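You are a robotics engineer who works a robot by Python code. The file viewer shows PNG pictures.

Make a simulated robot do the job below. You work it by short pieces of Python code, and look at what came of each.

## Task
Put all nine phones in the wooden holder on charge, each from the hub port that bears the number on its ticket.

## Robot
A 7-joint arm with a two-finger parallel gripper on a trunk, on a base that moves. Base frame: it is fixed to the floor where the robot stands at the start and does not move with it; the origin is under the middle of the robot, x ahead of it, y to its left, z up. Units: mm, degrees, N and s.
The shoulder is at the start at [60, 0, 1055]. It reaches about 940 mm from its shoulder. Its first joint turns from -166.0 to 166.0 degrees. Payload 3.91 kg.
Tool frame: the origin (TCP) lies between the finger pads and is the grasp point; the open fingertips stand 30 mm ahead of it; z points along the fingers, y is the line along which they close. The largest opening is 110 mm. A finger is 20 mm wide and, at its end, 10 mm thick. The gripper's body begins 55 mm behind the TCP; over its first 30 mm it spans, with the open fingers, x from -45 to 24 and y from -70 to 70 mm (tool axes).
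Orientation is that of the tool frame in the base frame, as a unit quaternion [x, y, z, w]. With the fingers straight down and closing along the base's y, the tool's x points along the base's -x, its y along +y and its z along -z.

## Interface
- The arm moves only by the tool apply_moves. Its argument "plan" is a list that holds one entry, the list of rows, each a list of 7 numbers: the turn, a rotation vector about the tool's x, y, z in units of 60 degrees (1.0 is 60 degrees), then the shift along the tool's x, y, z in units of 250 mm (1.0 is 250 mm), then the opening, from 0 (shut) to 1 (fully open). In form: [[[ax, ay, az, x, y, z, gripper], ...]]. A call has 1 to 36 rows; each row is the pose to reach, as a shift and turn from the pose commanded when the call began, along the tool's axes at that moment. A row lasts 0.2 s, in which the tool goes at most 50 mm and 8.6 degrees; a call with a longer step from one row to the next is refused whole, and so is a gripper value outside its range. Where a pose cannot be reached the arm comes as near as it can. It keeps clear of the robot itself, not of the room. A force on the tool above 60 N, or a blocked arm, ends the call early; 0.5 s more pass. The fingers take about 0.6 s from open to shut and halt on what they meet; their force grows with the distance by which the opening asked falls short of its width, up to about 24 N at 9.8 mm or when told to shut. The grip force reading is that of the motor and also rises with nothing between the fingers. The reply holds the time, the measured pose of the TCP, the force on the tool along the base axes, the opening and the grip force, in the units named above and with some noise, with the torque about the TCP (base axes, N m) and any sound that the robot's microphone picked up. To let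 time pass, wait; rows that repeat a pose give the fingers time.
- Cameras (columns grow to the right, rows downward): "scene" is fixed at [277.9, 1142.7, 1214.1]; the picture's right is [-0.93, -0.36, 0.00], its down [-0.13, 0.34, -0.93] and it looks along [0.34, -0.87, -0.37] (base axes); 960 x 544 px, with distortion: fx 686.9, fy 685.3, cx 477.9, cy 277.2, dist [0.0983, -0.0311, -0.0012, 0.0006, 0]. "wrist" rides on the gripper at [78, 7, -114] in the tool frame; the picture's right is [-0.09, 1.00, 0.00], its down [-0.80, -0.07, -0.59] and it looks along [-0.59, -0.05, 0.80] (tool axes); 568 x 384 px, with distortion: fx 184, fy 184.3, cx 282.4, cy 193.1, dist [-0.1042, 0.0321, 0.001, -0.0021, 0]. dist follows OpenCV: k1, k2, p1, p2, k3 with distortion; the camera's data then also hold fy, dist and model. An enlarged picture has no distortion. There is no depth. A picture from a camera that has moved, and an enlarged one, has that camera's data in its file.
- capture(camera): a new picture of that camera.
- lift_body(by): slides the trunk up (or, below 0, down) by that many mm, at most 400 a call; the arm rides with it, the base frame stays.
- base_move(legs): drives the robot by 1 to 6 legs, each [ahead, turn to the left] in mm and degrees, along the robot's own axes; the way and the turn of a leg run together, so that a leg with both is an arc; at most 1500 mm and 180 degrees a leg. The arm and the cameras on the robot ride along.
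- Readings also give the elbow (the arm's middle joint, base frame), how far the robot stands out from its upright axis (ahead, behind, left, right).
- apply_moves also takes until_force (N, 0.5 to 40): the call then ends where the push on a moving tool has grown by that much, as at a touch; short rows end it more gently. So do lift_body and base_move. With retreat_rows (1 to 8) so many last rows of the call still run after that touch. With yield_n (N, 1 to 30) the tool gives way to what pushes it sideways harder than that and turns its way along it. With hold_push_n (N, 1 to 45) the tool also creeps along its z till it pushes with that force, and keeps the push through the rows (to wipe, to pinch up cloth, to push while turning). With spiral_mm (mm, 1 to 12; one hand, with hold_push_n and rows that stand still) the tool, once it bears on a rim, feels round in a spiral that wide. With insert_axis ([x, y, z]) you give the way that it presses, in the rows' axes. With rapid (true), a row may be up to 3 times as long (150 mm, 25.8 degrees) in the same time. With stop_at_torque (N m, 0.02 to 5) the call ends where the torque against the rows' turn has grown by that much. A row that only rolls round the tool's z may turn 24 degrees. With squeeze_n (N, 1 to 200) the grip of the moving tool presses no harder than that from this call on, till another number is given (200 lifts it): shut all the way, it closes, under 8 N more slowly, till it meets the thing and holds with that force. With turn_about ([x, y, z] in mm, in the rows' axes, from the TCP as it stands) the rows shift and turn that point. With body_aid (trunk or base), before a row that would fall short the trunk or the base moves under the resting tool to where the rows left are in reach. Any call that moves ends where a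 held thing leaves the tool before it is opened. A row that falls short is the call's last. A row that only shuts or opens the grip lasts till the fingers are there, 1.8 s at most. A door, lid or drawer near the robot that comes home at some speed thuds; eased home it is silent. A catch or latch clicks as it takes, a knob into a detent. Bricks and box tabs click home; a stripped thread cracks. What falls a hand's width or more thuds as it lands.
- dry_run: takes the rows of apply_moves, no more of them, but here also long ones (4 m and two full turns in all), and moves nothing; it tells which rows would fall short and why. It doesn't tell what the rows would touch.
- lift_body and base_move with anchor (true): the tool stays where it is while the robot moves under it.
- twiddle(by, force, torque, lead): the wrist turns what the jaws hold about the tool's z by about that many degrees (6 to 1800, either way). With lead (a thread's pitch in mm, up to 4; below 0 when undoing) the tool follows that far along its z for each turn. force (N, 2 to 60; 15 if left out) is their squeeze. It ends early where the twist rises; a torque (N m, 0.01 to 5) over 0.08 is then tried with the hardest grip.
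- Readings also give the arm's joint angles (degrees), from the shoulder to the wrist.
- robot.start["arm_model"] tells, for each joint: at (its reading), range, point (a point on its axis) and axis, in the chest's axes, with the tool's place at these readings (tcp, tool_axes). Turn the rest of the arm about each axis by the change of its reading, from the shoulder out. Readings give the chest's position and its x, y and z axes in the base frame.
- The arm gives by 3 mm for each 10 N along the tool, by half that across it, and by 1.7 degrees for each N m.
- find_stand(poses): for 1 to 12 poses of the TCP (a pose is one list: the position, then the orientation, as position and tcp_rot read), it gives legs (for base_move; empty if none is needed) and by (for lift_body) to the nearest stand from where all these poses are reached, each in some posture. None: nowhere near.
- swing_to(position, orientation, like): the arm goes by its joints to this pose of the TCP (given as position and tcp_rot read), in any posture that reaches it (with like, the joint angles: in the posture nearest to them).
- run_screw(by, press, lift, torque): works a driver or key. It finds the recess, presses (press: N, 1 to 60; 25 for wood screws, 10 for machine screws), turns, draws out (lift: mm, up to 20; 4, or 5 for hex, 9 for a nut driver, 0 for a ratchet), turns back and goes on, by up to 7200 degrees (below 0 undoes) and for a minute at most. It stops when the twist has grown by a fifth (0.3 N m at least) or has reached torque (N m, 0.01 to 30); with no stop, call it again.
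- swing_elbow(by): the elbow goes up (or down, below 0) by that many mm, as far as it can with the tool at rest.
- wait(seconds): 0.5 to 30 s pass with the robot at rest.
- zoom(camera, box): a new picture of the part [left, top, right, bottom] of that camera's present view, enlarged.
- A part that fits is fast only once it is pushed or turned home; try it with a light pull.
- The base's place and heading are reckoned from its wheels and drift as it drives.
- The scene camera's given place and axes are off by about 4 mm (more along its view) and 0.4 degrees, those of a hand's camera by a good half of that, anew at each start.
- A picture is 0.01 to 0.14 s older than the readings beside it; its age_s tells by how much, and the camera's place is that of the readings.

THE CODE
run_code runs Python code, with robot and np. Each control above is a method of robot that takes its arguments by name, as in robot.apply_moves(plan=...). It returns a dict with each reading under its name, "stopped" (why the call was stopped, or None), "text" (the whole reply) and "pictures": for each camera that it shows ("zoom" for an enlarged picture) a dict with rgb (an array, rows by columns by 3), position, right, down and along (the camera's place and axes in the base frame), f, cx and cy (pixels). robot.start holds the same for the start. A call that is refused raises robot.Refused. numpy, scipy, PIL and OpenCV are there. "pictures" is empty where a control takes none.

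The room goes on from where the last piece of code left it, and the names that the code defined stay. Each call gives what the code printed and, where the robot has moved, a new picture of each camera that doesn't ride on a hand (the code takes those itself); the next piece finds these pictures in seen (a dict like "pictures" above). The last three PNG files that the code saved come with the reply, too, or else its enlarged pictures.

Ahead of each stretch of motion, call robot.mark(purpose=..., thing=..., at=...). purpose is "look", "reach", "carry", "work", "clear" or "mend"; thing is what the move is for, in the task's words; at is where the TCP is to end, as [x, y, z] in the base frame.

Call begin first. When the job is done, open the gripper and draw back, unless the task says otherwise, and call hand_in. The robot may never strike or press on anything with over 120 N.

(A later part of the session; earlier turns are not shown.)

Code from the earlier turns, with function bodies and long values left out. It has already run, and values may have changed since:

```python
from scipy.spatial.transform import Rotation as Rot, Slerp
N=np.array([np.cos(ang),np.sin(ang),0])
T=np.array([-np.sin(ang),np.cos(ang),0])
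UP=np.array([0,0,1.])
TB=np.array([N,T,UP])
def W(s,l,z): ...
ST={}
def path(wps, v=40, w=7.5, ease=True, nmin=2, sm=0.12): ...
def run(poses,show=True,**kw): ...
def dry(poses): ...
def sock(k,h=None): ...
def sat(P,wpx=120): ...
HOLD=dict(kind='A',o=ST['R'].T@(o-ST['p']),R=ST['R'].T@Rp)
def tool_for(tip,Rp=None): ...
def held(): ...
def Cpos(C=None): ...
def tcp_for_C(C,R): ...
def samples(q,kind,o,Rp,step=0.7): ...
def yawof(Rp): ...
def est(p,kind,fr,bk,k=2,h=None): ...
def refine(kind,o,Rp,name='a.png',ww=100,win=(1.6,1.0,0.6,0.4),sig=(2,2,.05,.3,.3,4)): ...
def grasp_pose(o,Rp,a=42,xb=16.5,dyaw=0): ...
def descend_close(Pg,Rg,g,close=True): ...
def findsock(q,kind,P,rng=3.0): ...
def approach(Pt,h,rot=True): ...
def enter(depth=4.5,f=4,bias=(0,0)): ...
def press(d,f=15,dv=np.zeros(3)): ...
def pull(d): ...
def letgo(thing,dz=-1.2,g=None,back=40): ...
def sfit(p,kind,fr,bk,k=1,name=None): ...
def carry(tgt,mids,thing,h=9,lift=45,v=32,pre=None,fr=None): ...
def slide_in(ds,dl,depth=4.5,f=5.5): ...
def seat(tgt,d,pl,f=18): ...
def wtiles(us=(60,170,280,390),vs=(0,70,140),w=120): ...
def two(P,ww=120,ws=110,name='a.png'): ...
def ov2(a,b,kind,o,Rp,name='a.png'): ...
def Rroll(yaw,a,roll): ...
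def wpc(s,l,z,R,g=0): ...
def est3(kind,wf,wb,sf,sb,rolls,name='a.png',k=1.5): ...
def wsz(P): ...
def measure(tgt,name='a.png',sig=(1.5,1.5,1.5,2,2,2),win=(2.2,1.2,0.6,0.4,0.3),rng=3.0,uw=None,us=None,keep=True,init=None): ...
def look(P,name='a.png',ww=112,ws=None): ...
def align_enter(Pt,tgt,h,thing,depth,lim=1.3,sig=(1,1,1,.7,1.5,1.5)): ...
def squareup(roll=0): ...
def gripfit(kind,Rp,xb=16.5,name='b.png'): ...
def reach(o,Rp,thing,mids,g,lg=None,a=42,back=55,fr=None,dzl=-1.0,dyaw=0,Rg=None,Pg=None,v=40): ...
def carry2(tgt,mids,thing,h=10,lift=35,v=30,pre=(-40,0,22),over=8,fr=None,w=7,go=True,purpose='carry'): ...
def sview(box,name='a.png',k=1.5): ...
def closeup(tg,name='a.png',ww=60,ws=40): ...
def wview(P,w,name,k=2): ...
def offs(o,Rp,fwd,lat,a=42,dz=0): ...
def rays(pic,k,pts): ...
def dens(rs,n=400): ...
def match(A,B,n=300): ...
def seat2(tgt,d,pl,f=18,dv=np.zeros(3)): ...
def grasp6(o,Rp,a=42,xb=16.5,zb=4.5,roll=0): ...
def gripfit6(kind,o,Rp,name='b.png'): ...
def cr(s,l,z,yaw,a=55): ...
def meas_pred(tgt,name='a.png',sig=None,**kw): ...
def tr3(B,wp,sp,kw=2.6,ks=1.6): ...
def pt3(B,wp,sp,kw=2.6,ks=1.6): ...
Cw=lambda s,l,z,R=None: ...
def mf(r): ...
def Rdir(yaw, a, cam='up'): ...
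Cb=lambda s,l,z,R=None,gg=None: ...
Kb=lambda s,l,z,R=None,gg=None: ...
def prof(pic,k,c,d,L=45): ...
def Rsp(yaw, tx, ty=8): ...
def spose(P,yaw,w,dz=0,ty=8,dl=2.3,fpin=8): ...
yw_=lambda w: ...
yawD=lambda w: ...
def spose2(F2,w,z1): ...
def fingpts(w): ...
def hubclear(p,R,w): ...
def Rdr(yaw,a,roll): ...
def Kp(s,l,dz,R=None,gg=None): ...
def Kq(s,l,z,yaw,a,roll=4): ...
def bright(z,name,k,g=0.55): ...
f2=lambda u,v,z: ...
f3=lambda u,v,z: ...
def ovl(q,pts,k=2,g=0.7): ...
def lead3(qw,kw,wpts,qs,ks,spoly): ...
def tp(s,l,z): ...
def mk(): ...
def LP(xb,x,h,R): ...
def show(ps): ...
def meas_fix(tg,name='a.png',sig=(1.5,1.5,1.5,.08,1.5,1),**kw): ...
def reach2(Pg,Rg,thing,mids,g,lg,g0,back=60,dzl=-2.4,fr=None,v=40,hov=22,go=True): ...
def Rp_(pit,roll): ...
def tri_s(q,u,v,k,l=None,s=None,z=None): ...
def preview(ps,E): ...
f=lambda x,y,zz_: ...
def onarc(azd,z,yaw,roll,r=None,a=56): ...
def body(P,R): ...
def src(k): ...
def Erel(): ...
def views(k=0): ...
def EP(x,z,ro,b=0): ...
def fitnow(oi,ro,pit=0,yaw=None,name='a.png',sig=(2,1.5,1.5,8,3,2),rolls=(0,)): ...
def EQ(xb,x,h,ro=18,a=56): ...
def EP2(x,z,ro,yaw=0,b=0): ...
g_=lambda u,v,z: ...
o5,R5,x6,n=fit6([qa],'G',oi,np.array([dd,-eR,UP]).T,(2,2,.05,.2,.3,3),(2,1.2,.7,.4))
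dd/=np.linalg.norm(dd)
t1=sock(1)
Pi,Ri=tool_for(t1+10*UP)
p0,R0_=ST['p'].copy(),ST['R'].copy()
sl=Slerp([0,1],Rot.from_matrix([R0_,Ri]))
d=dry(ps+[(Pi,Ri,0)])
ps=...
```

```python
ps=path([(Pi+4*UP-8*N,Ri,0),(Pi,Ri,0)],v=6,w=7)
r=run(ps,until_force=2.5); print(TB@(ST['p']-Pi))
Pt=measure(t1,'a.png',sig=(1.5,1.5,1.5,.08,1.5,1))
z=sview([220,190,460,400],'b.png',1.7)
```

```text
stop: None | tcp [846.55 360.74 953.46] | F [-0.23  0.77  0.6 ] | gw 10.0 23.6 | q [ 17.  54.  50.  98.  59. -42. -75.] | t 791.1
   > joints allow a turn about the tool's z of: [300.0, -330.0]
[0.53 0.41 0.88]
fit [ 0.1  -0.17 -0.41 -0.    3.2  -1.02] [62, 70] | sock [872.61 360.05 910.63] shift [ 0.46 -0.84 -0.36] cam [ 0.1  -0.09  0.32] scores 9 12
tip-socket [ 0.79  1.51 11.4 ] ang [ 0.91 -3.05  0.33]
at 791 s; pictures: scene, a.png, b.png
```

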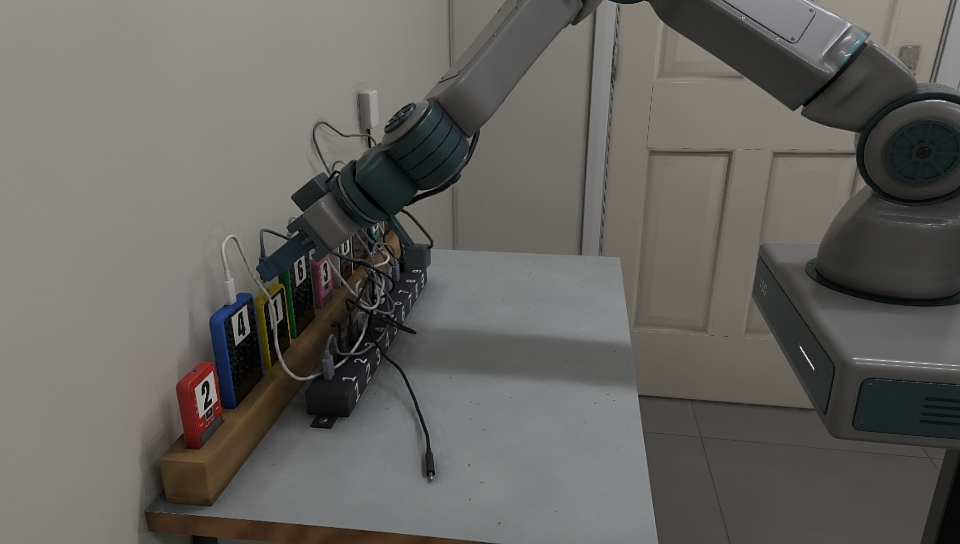

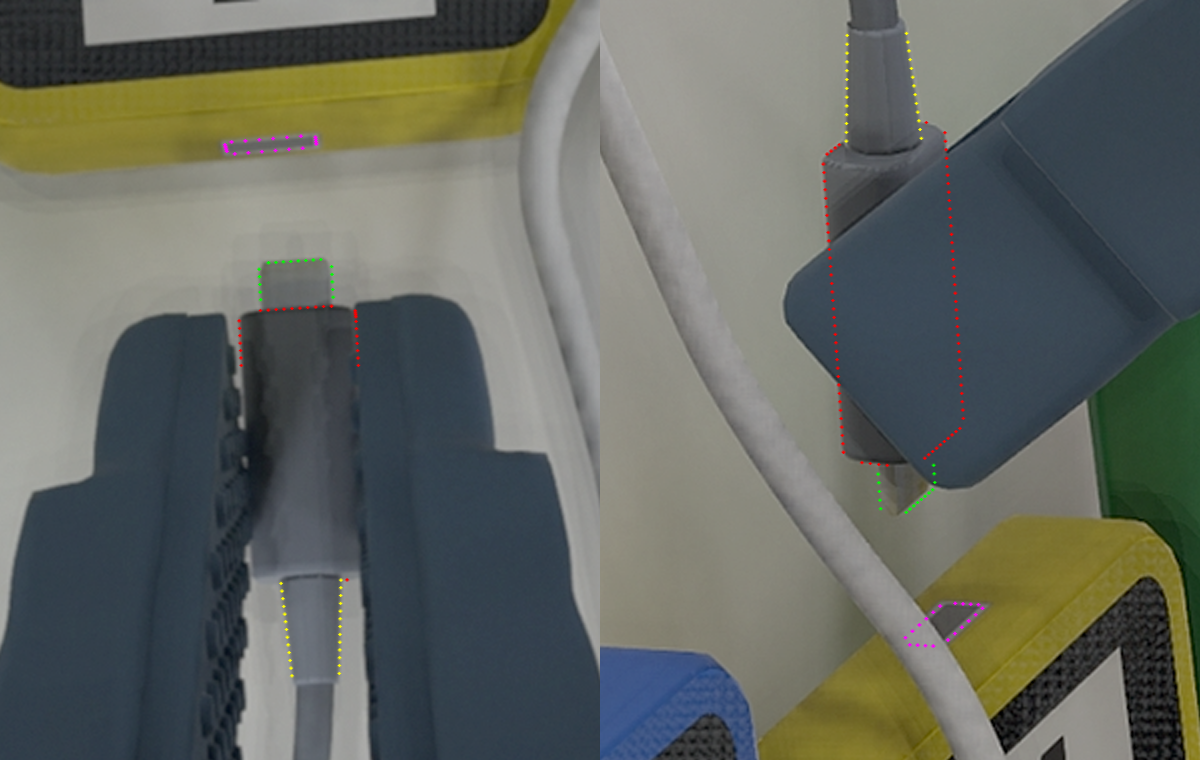

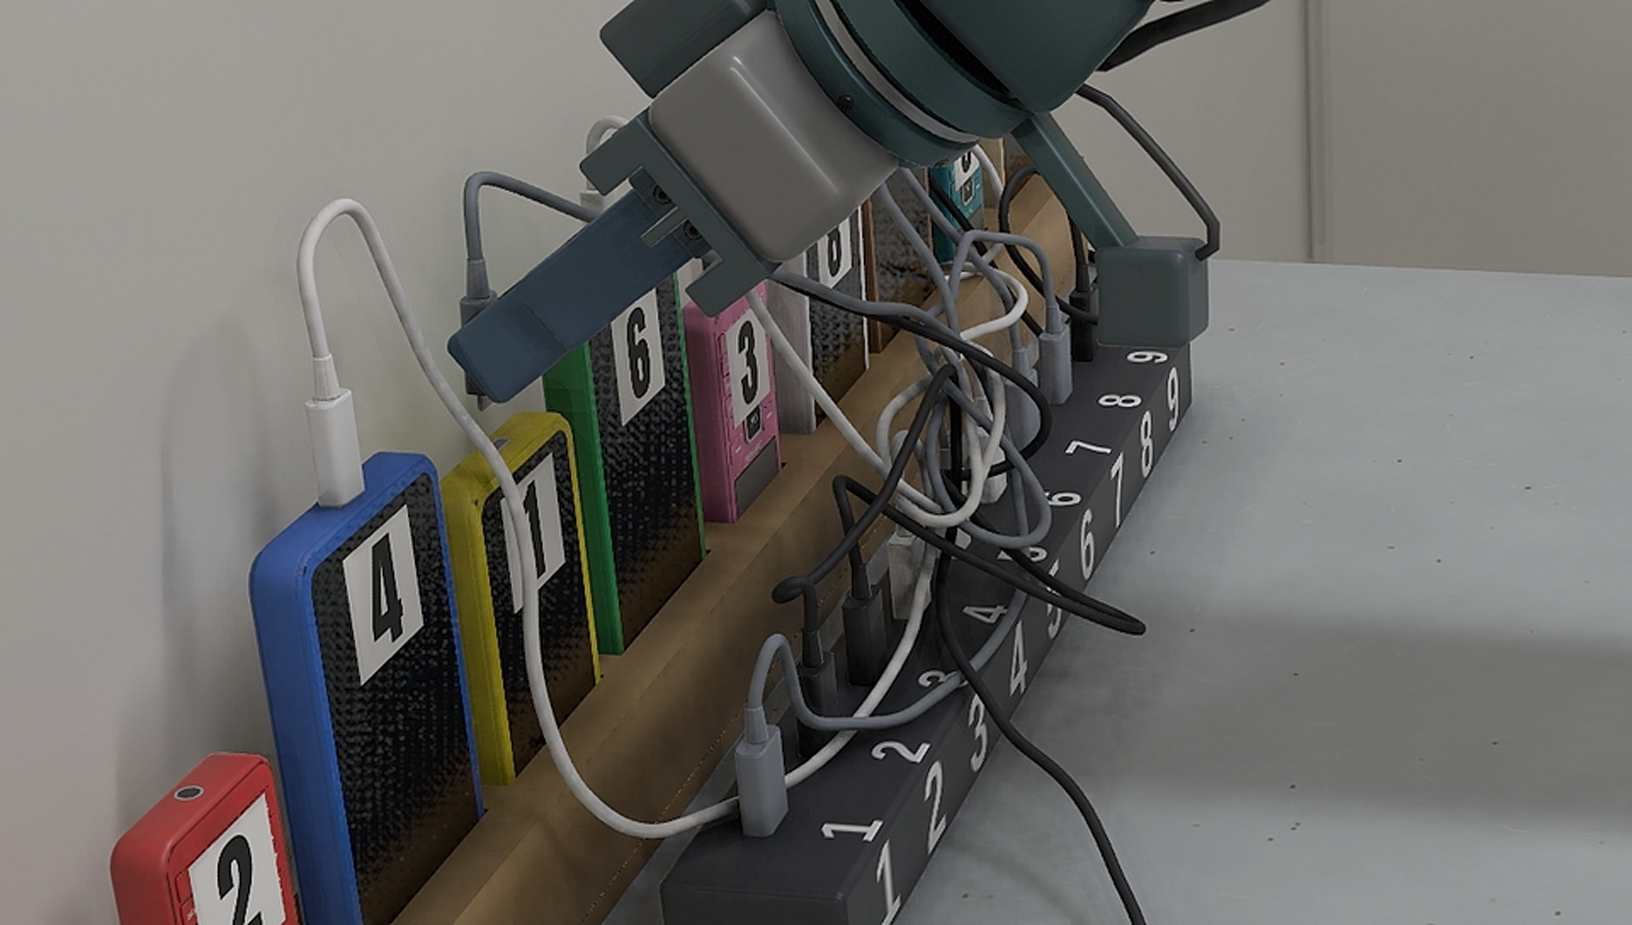

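```python
print(HOLD)
robot.mark(purpose='work',thing="phone 1's plug",at=tool_for(Pt-5.2*UP)[0].tolist())
approach(Pt,5); Pt=measure(t1,'a.png',sig=(1,1,1,.08,.8,.6))
```

```text
{'kind': 'G', 'o': array([ 4.64,  0.87, 37.21]), 'R': array([[ 0.75,  0.01,  0.66],
       [ 0.02, -1.  ,  0.  ],
       [ 0.66,  0.01, -0.75]])}
stop: None | tcp [846.17 361.76 949.85] | F [ 0.34  0.13 -0.7 ] | gw 10.0 23.7 | q [ 16.  54.  49.  96.  65. -42. -80.] | t 792.4
   > joints allow a turn about the tool's z of: [300.0, -330.0]
fit [ 0.28  0.02 -0.45 -0.   -0.08  0.04] [62, 71] | sock [871.98 361.25 911.22] shift [-0.17  0.36  0.23] cam [ 0.09 -0.08  0.27] scores 5 9
tip-socket [-0.18  0.71  5.53] ang [ 0.14 -0.05 -0.09]
at 792 s; pictures: scene, a.png
```

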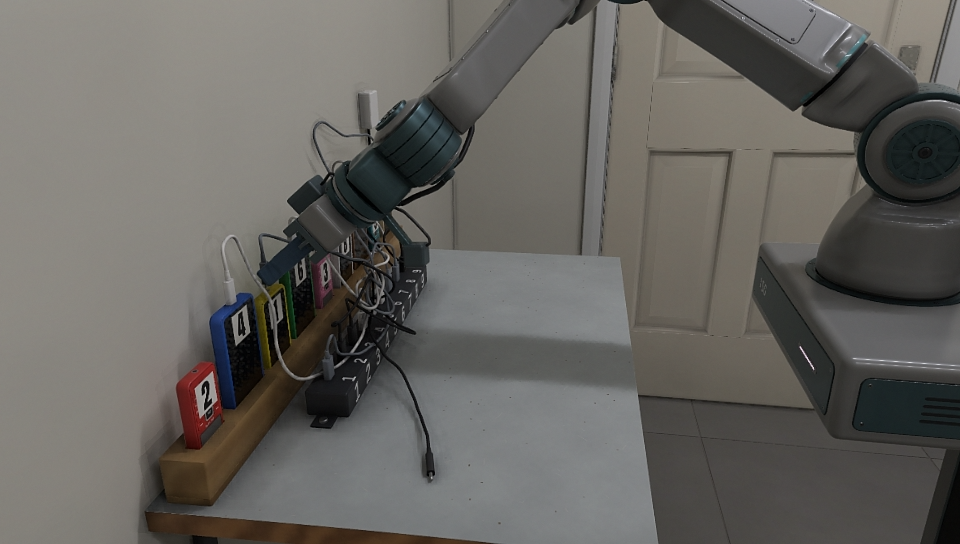

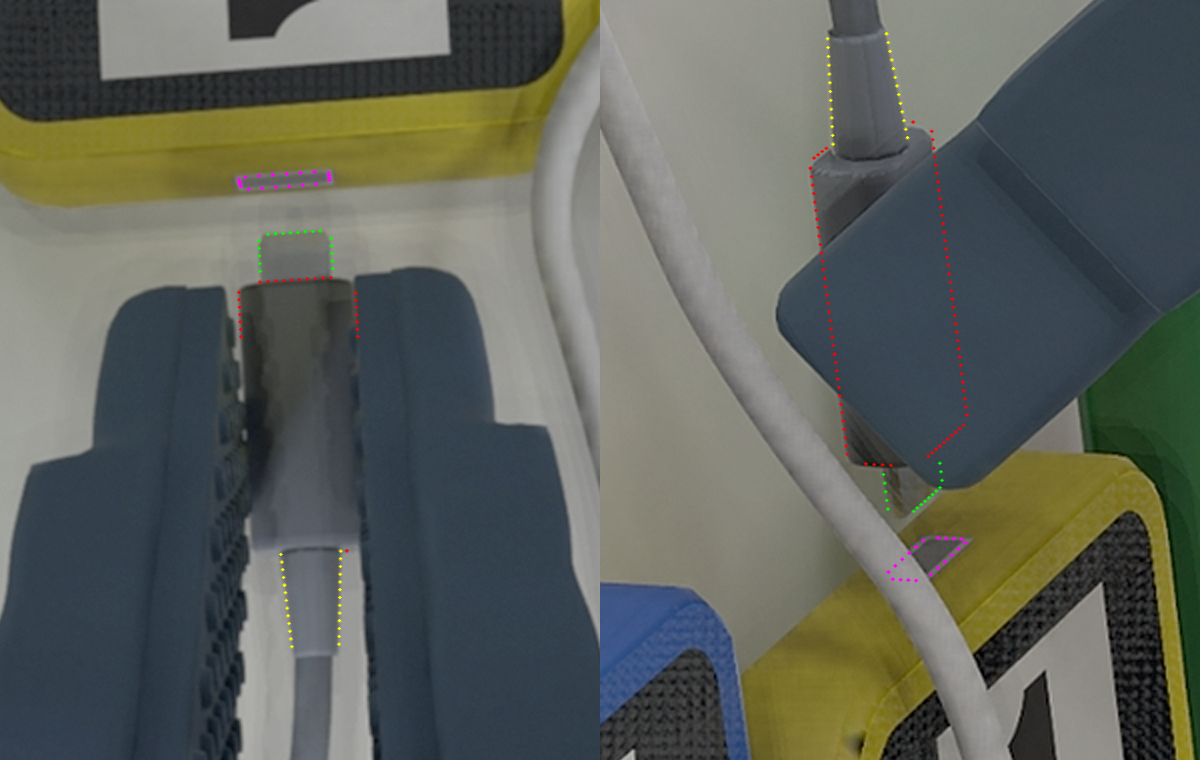

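```python
r=enter(4.0); closeup(t1,'a.png')
```

```text
stop: stopped in row 8: the force on the tool changed by as much as was asked; the commanded pose now lies on the row's line, as far along as the tool got | tcp [846.28 359.63 943.2 ] | F [-0.24 -0.15  0.4 ] | gw 10.0 23.6 | q [ 15.  54.  49.  96.  64. -42. -79.] | t 794.7
   > joints allow a turn about the tool's z of: [300.0, -330.0]
   > stopped in row 8: the force on the tool changed by as much as was asked; the commanded pose now lies on the row's line, as far along as the tool got
moved [ 0.1  -2.13 -6.65] h was 5.53393821149848
px/mm dN [1.6 7.4] dT [25.6 -1.8] dU [ 1.3 25.2]
px/mm dN [-33.   -1.7] dT [-14.5  13.5] dU [ -4.1 -31.9]
at 795 s; pictures: scene, a.png
```

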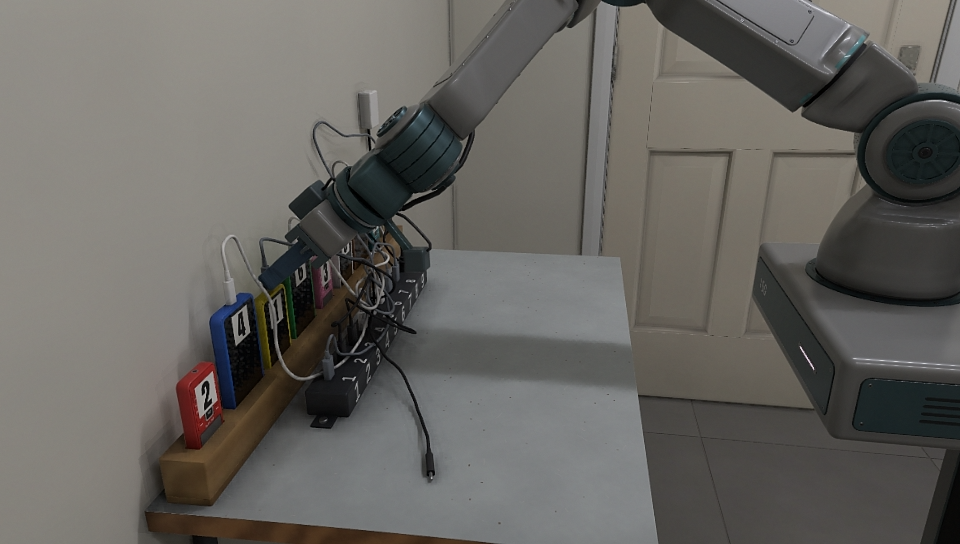

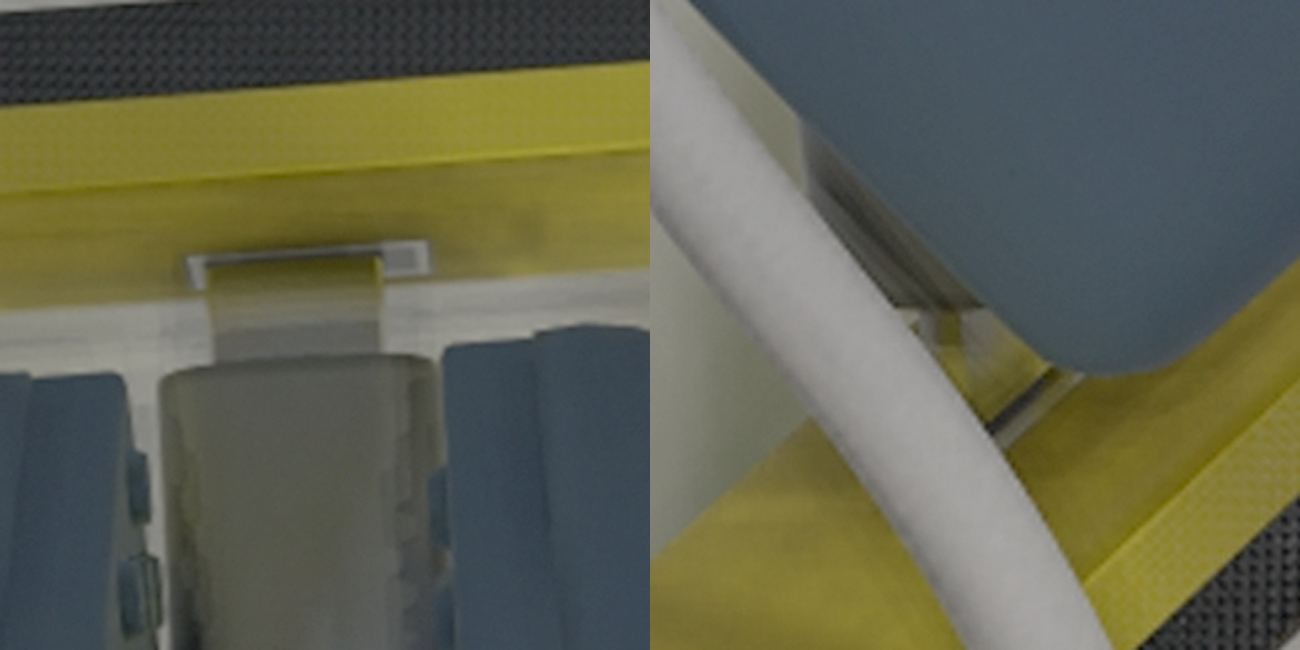

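```python
r=press(11,16,dv=0.6*T)
closeup(t1,'a.png')
```

```text
stop: None | tcp [846.96 360.64 938.88] | F [ 0.04 -1.14  9.8 ] | gw 10.0 23.4 | q [ 15.  55.  48.  96.  62. -42. -78.] | t 797.1
   > joints allow a turn about the tool's z of: [300.0, -330.0]
   > heard: snap
moved [ 0.69  1.01 -4.31]
px/mm dN [1.7 6.6] dT [25.9 -1.8] dU [ 1.4 25.6]
px/mm dN [-33.   -1.7] dT [-14.5  13.5] dU [ -4.1 -31.9]
at 797 s; pictures: scene, a.png
```

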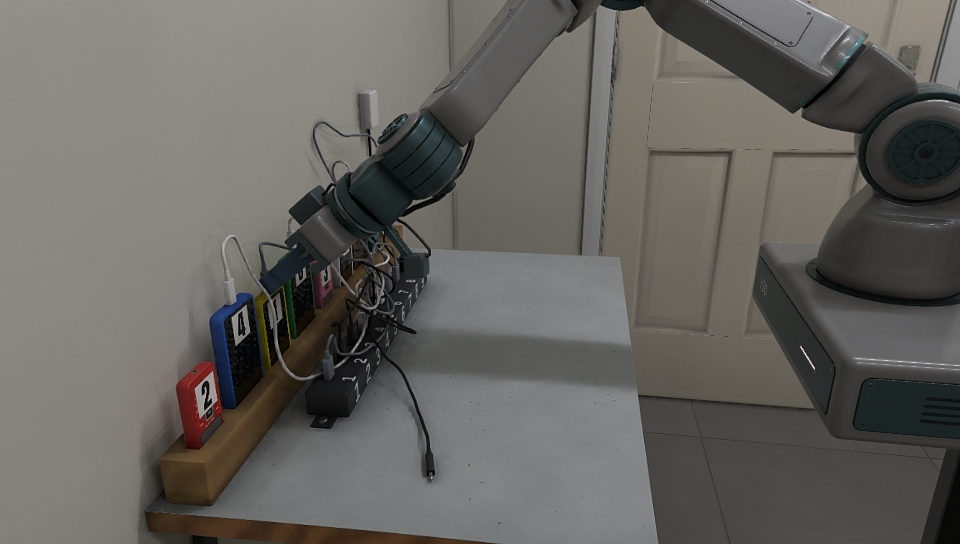

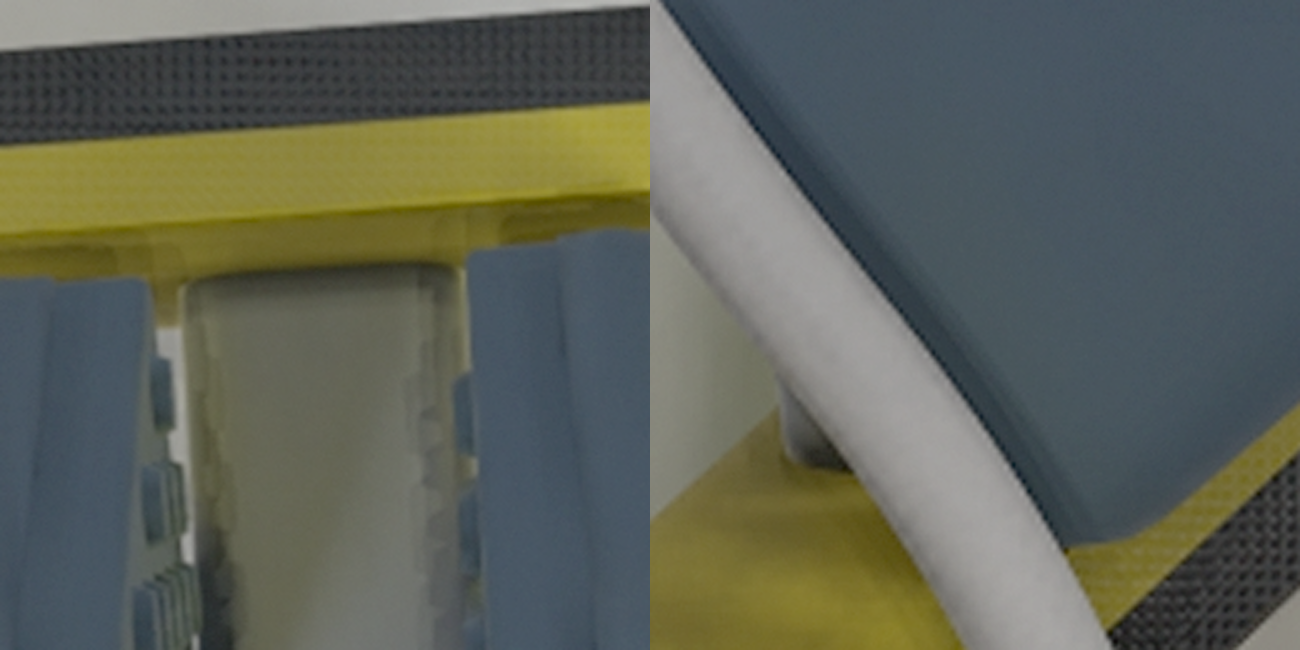

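```python
r=pull(7.8)
closeup(t1,'c.png')
z2=sview([390,430,470,500],'b.png',1.2)
z=sview([300,230,440,400],'a.png',1.8)
```

```text
stop: None | tcp [847.27 359.74 940.06] | F [-0.65 -0.16 -1.2 ] | gw 10.0 23.7 | q [ 15.  54.  48.  96.  64. -41. -79.] | t 798.2
   > mean force: [-0.4, -0.19, -1.95]
   > joints allow a turn about the tool's z of: [300.0, -330.0]
moved [ 0.31 -0.9   1.18]
px/mm dN [1.6 7.1] dT [25.9 -1.8] dU [ 1.4 25.4]
px/mm dN [-33.   -1.7] dT [-14.5  13.5] dU [ -4.1 -31.9]
at 798 s; pictures: scene, c.png, b.png, a.png
```

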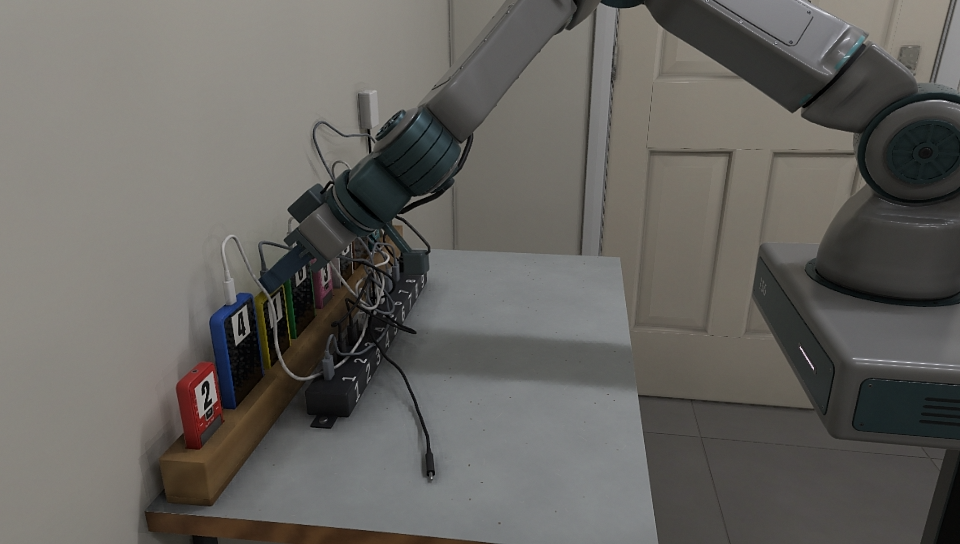

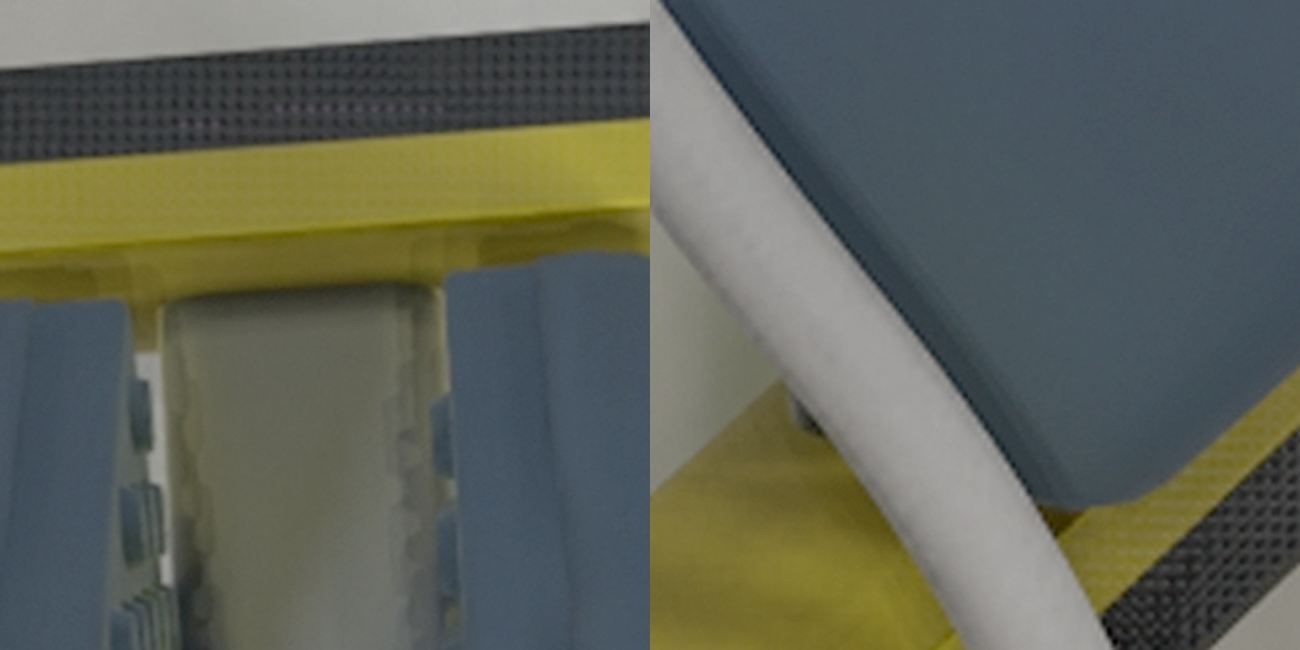

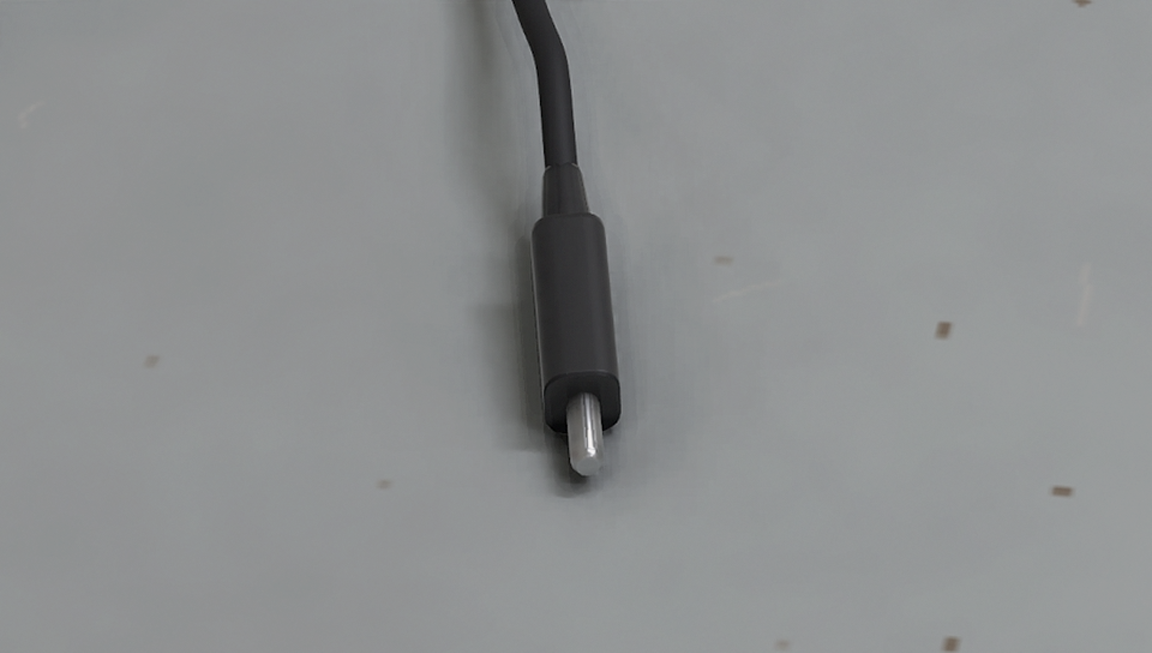

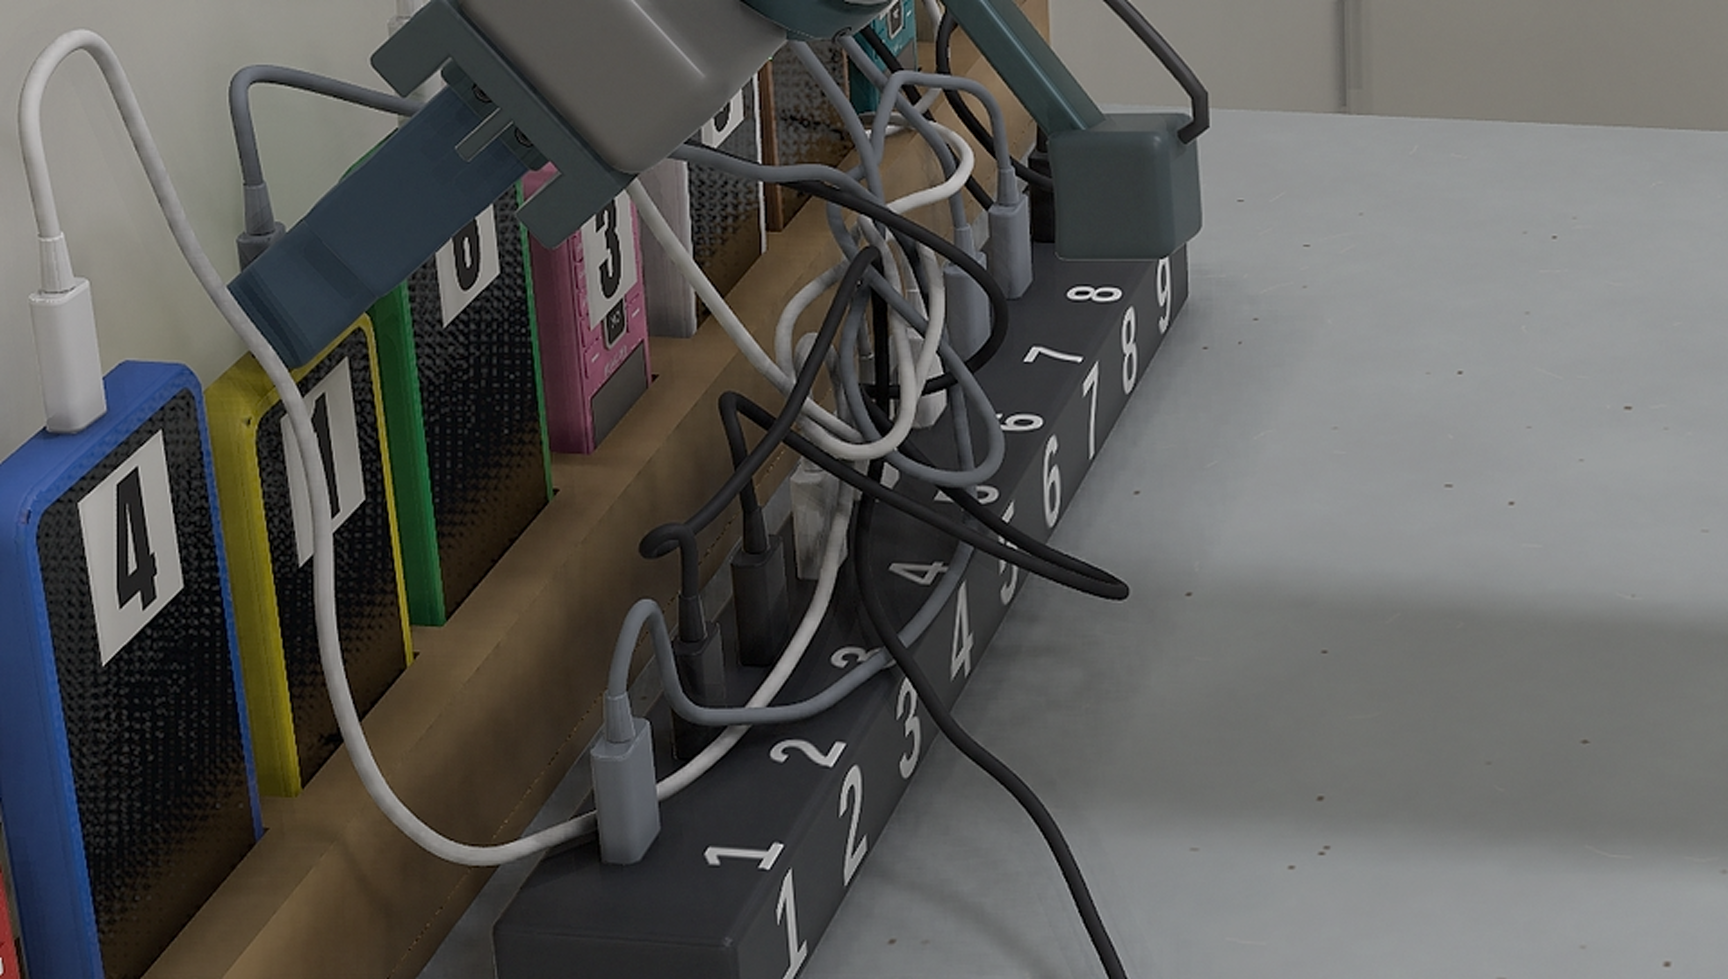

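```python
o,Rp=sfit(z2,'B',(582,375),(568,217),k=1.2,name='a.png'); oB2,RB2=o,Rp
for a in (42,50):
    Pg,Rg=grasp_pose(o,Rp,a); body(Pg,Rg)
Pg,Rg=grasp_pose(o,Rp,46,xb=17)
reach2(Pg,Rg,"barrel plug of the lead from port 2",[W(745,385,965),W(690,450,905)],.19,"phone 1's plug",.175,fr=[.3,.8],back=62,go=False)
```

```text
B [660.64 494.25 784.  ] 104.6 [-0.99 -0.08  0.    3.08  0.05 -0.25] [126]
tcp [668. 463. 807.] wrist [706. 316. 944.] palm [746. 424. 826.] [618. 391. 826.] [757. 381. 866.] [630. 348. 866.] blk [686. 394. 810.] tips [677. 481. 780.] [651. 475. 780.] [685. 484. 780.] [643. 473. 780.]
tcp [667. 467. 809.] wrist [700. 339. 966.] palm [744. 431. 836.] [617. 398. 836.] [754. 394. 882.] [626. 361. 882.] blk [684. 399. 822.] tips [677. 481. 780.] [651. 475. 780.] [685. 484. 780.] [643. 473. 780.]
20 every row is in reach
tips [859. 360. 931.] wrist [ 682.  363. 1085.] blk [ 824.  361. 1021.] cam [699. 368. 967.]
tips [838. 360. 950.] wrist [ 662.  364. 1106.] blk [ 804.  362. 1040.] cam [678. 370. 987.]
tips [817. 363. 960.] wrist [ 649.  367. 1124.] blk [ 788.  362. 1052.] cam [ 660.  377. 1005.]
tips [803. 368. 957.] wrist [ 647.  371. 1133.] blk [ 780.  363. 1051.] cam [ 650.  387. 1014.]
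tips [789. 374. 951.] wrist [ 649.  373. 1140.] blk [ 774.  363. 1046.] cam [ 643.  398. 1022.]
tips [775. 379. 945.] wrist [ 651.  374. 1145.] blk [ 767.  363. 1040.] cam [ 638.  407. 1030.]
tips [762. 386. 939.] wrist [ 655.  374. 1148.] blk [ 761.  364. 1033.] cam [ 635.  416. 1037.]
tips [751. 394. 932.] wrist [ 662.  374. 1148.] blk [ 756.  366. 1023.] cam [ 635.  425. 1042.]
tips [742. 403. 924.] wrist [ 669.  374. 1145.] blk [ 753.  368. 1013.] cam [ 637.  433. 1046.]
tips [733. 413. 916.] wrist [ 677.  373. 1140.] blk [ 749.  371. 1001.] cam [ 641.  440. 1048.]
tips [724. 422. 908.] wrist [ 684.  370. 1134.] blk [744. 374. 989.] cam [ 645.  446. 1049.]
tips [715. 432. 901.] wrist [ 691.  367. 1125.] blk [738. 377. 976.] cam [ 650.  451. 1050.]
tips [707. 442. 893.] wrist [ 697.  363. 1114.] blk [732. 381. 963.] cam [ 655.  454. 1049.]
tips [698. 452. 887.] wrist [ 701.  359. 1102.] blk [725. 385. 950.] cam [ 660.  456. 1046.]
tips [689. 461. 879.] wrist [ 704.  353. 1087.] blk [717. 388. 935.] cam [ 665.  457. 1041.]
tips [681. 469. 869.] wrist [ 706.  346. 1067.] blk [709. 391. 918.] cam [ 670.  455. 1032.]
tips [673. 476. 857.] wrist [ 706.  338. 1045.] blk [699. 393. 898.] cam [ 675.  451. 1019.]
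tips [666. 481. 842.] wrist [ 705.  331. 1018.] blk [691. 395. 876.] cam [ 678.  447. 1002.]
tips [662. 485. 824.] wrist [703. 327. 993.] blk [685. 396. 854.] cam [680. 444. 982.]
tips [662. 485. 808.] wrist [703. 327. 977.] blk [685. 396. 838.] cam [680. 444. 966.]
at 798 s; pictures: scene, a.png
```

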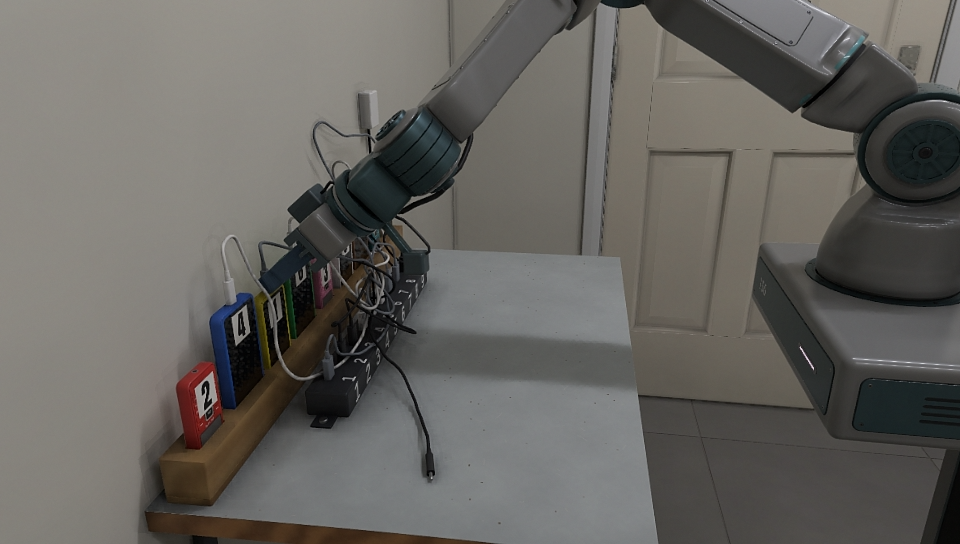

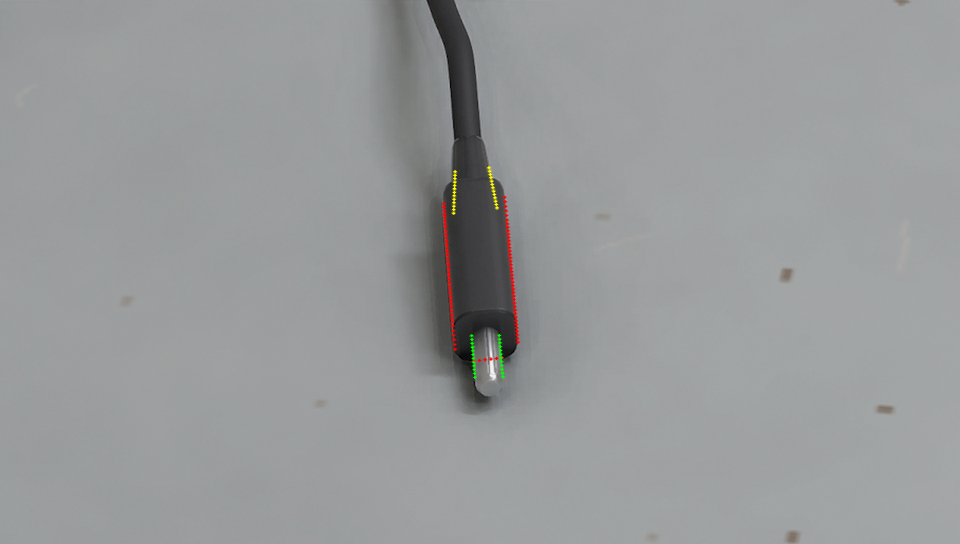

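```python
r=reach2(Pg,Rg,"barrel plug of the lead from port 2",[W(745,385,965),W(690,450,905)],.19,"phone 1's plug",.175,fr=[.3,.8],back=62,dzl=-2.0)
a,b=two(oB2-12*RB2[:,0],110,60,'a.png')
z=sview([220,190,460,400],'b.png',1.7)
```

```text
20 every row is in reach
stop: None | tcp [667.4  465.03 830.53] | F [-0.59  0.55 -0.5 ] | gw 20.4 0.1 | q [ 29.  82.  69.  94. 141. -42. -69.] | t 803.6
   > joints allow a turn about the tool's z of: [250.0, -120.0]
at 804 s; pictures: scene, a.png, b.png
```

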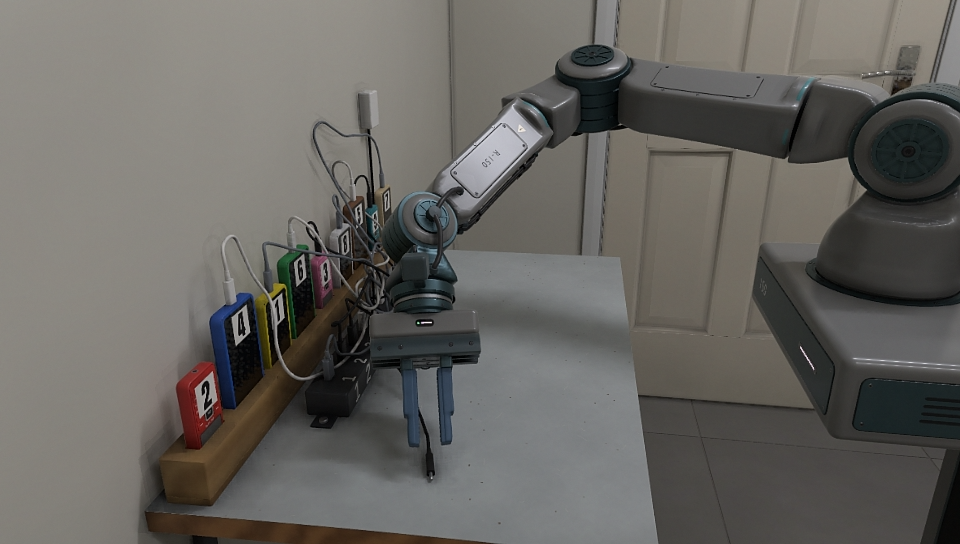

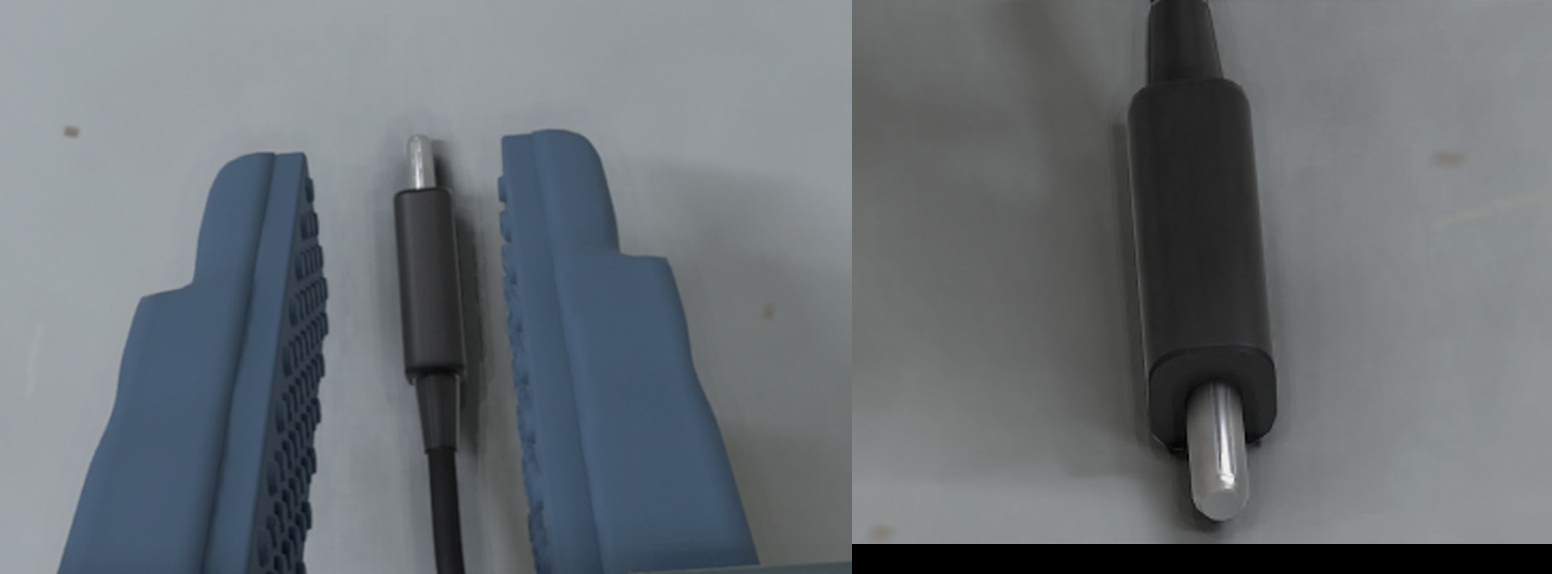

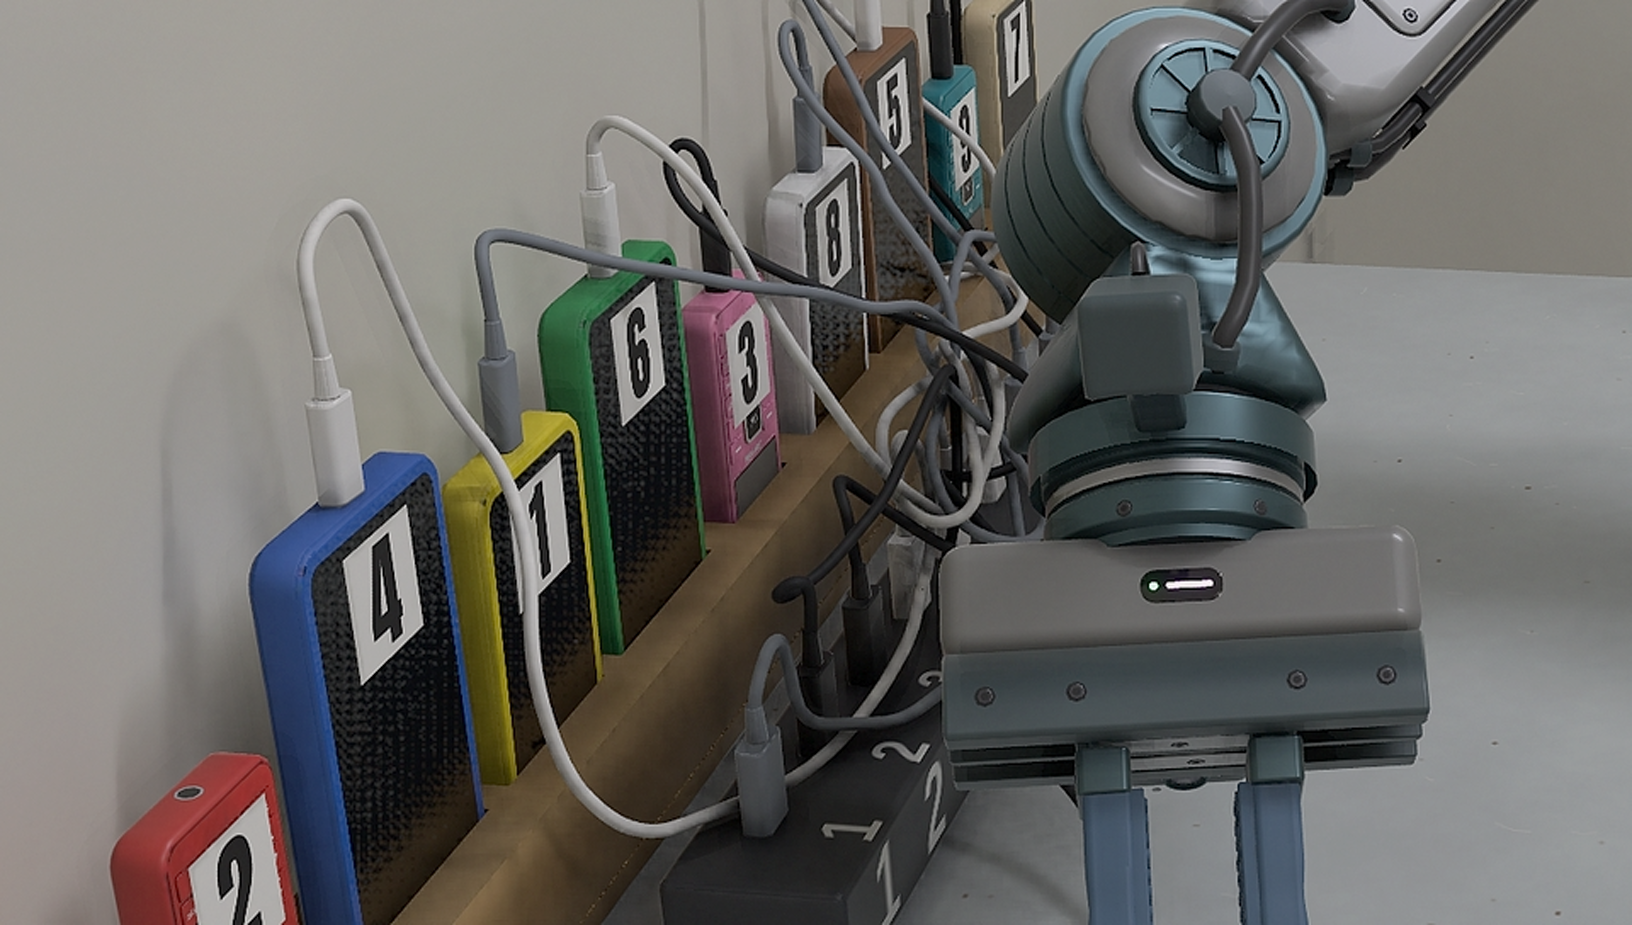

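```python
o,Rp=refine('B',oB2,RB2,'a.png',win=(2.5,1.6,1,.6,.4),sig=(2,2,.02,.2,.05,4))
Pg,Rg=grasp_pose(o,Rp,46,xb=17)
if np.linalg.norm(o-oB2)<3.5:
    ok=descend_close(Pg,Rg,.19); print(ok)
    if ok: gripfit('B',Rp,xb=17)
```

```text
plug [661.1  495.23 783.96] 104.9 corr [ 0.83 -0.69 -0.    0.04  0.    0.32] [129]
stop: None | tcp [669.01 463.68 808.47] | F [-0.59  0.55  0.2 ] | gw 20.4 0.1 | q [ 28.  84.  68.  93. 140. -42. -70.] | t 805.6
   > joints allow a turn about the tool's z of: [260.0, -120.0]
C [666.31 477.06 779.93]
stop: None | tcp [669.1  463.76 808.47] | F [ 0.11 -0.85  0.5 ] | gw 7.0 24.3 | q [ 28.  84.  68.  93. 140. -42. -70.] | t 806.4
   > mean force: [-0.08, 0.07, 0.34]
   > joints allow a turn about the tool's z of: [260.0, -120.0]
True
grip corr [-0.11  0.1  -0.    0.    0.   -0.36] [48]
[ 5.25  0.79 38.52]
at 806 s; pictures: scene, a.png, b.png
```

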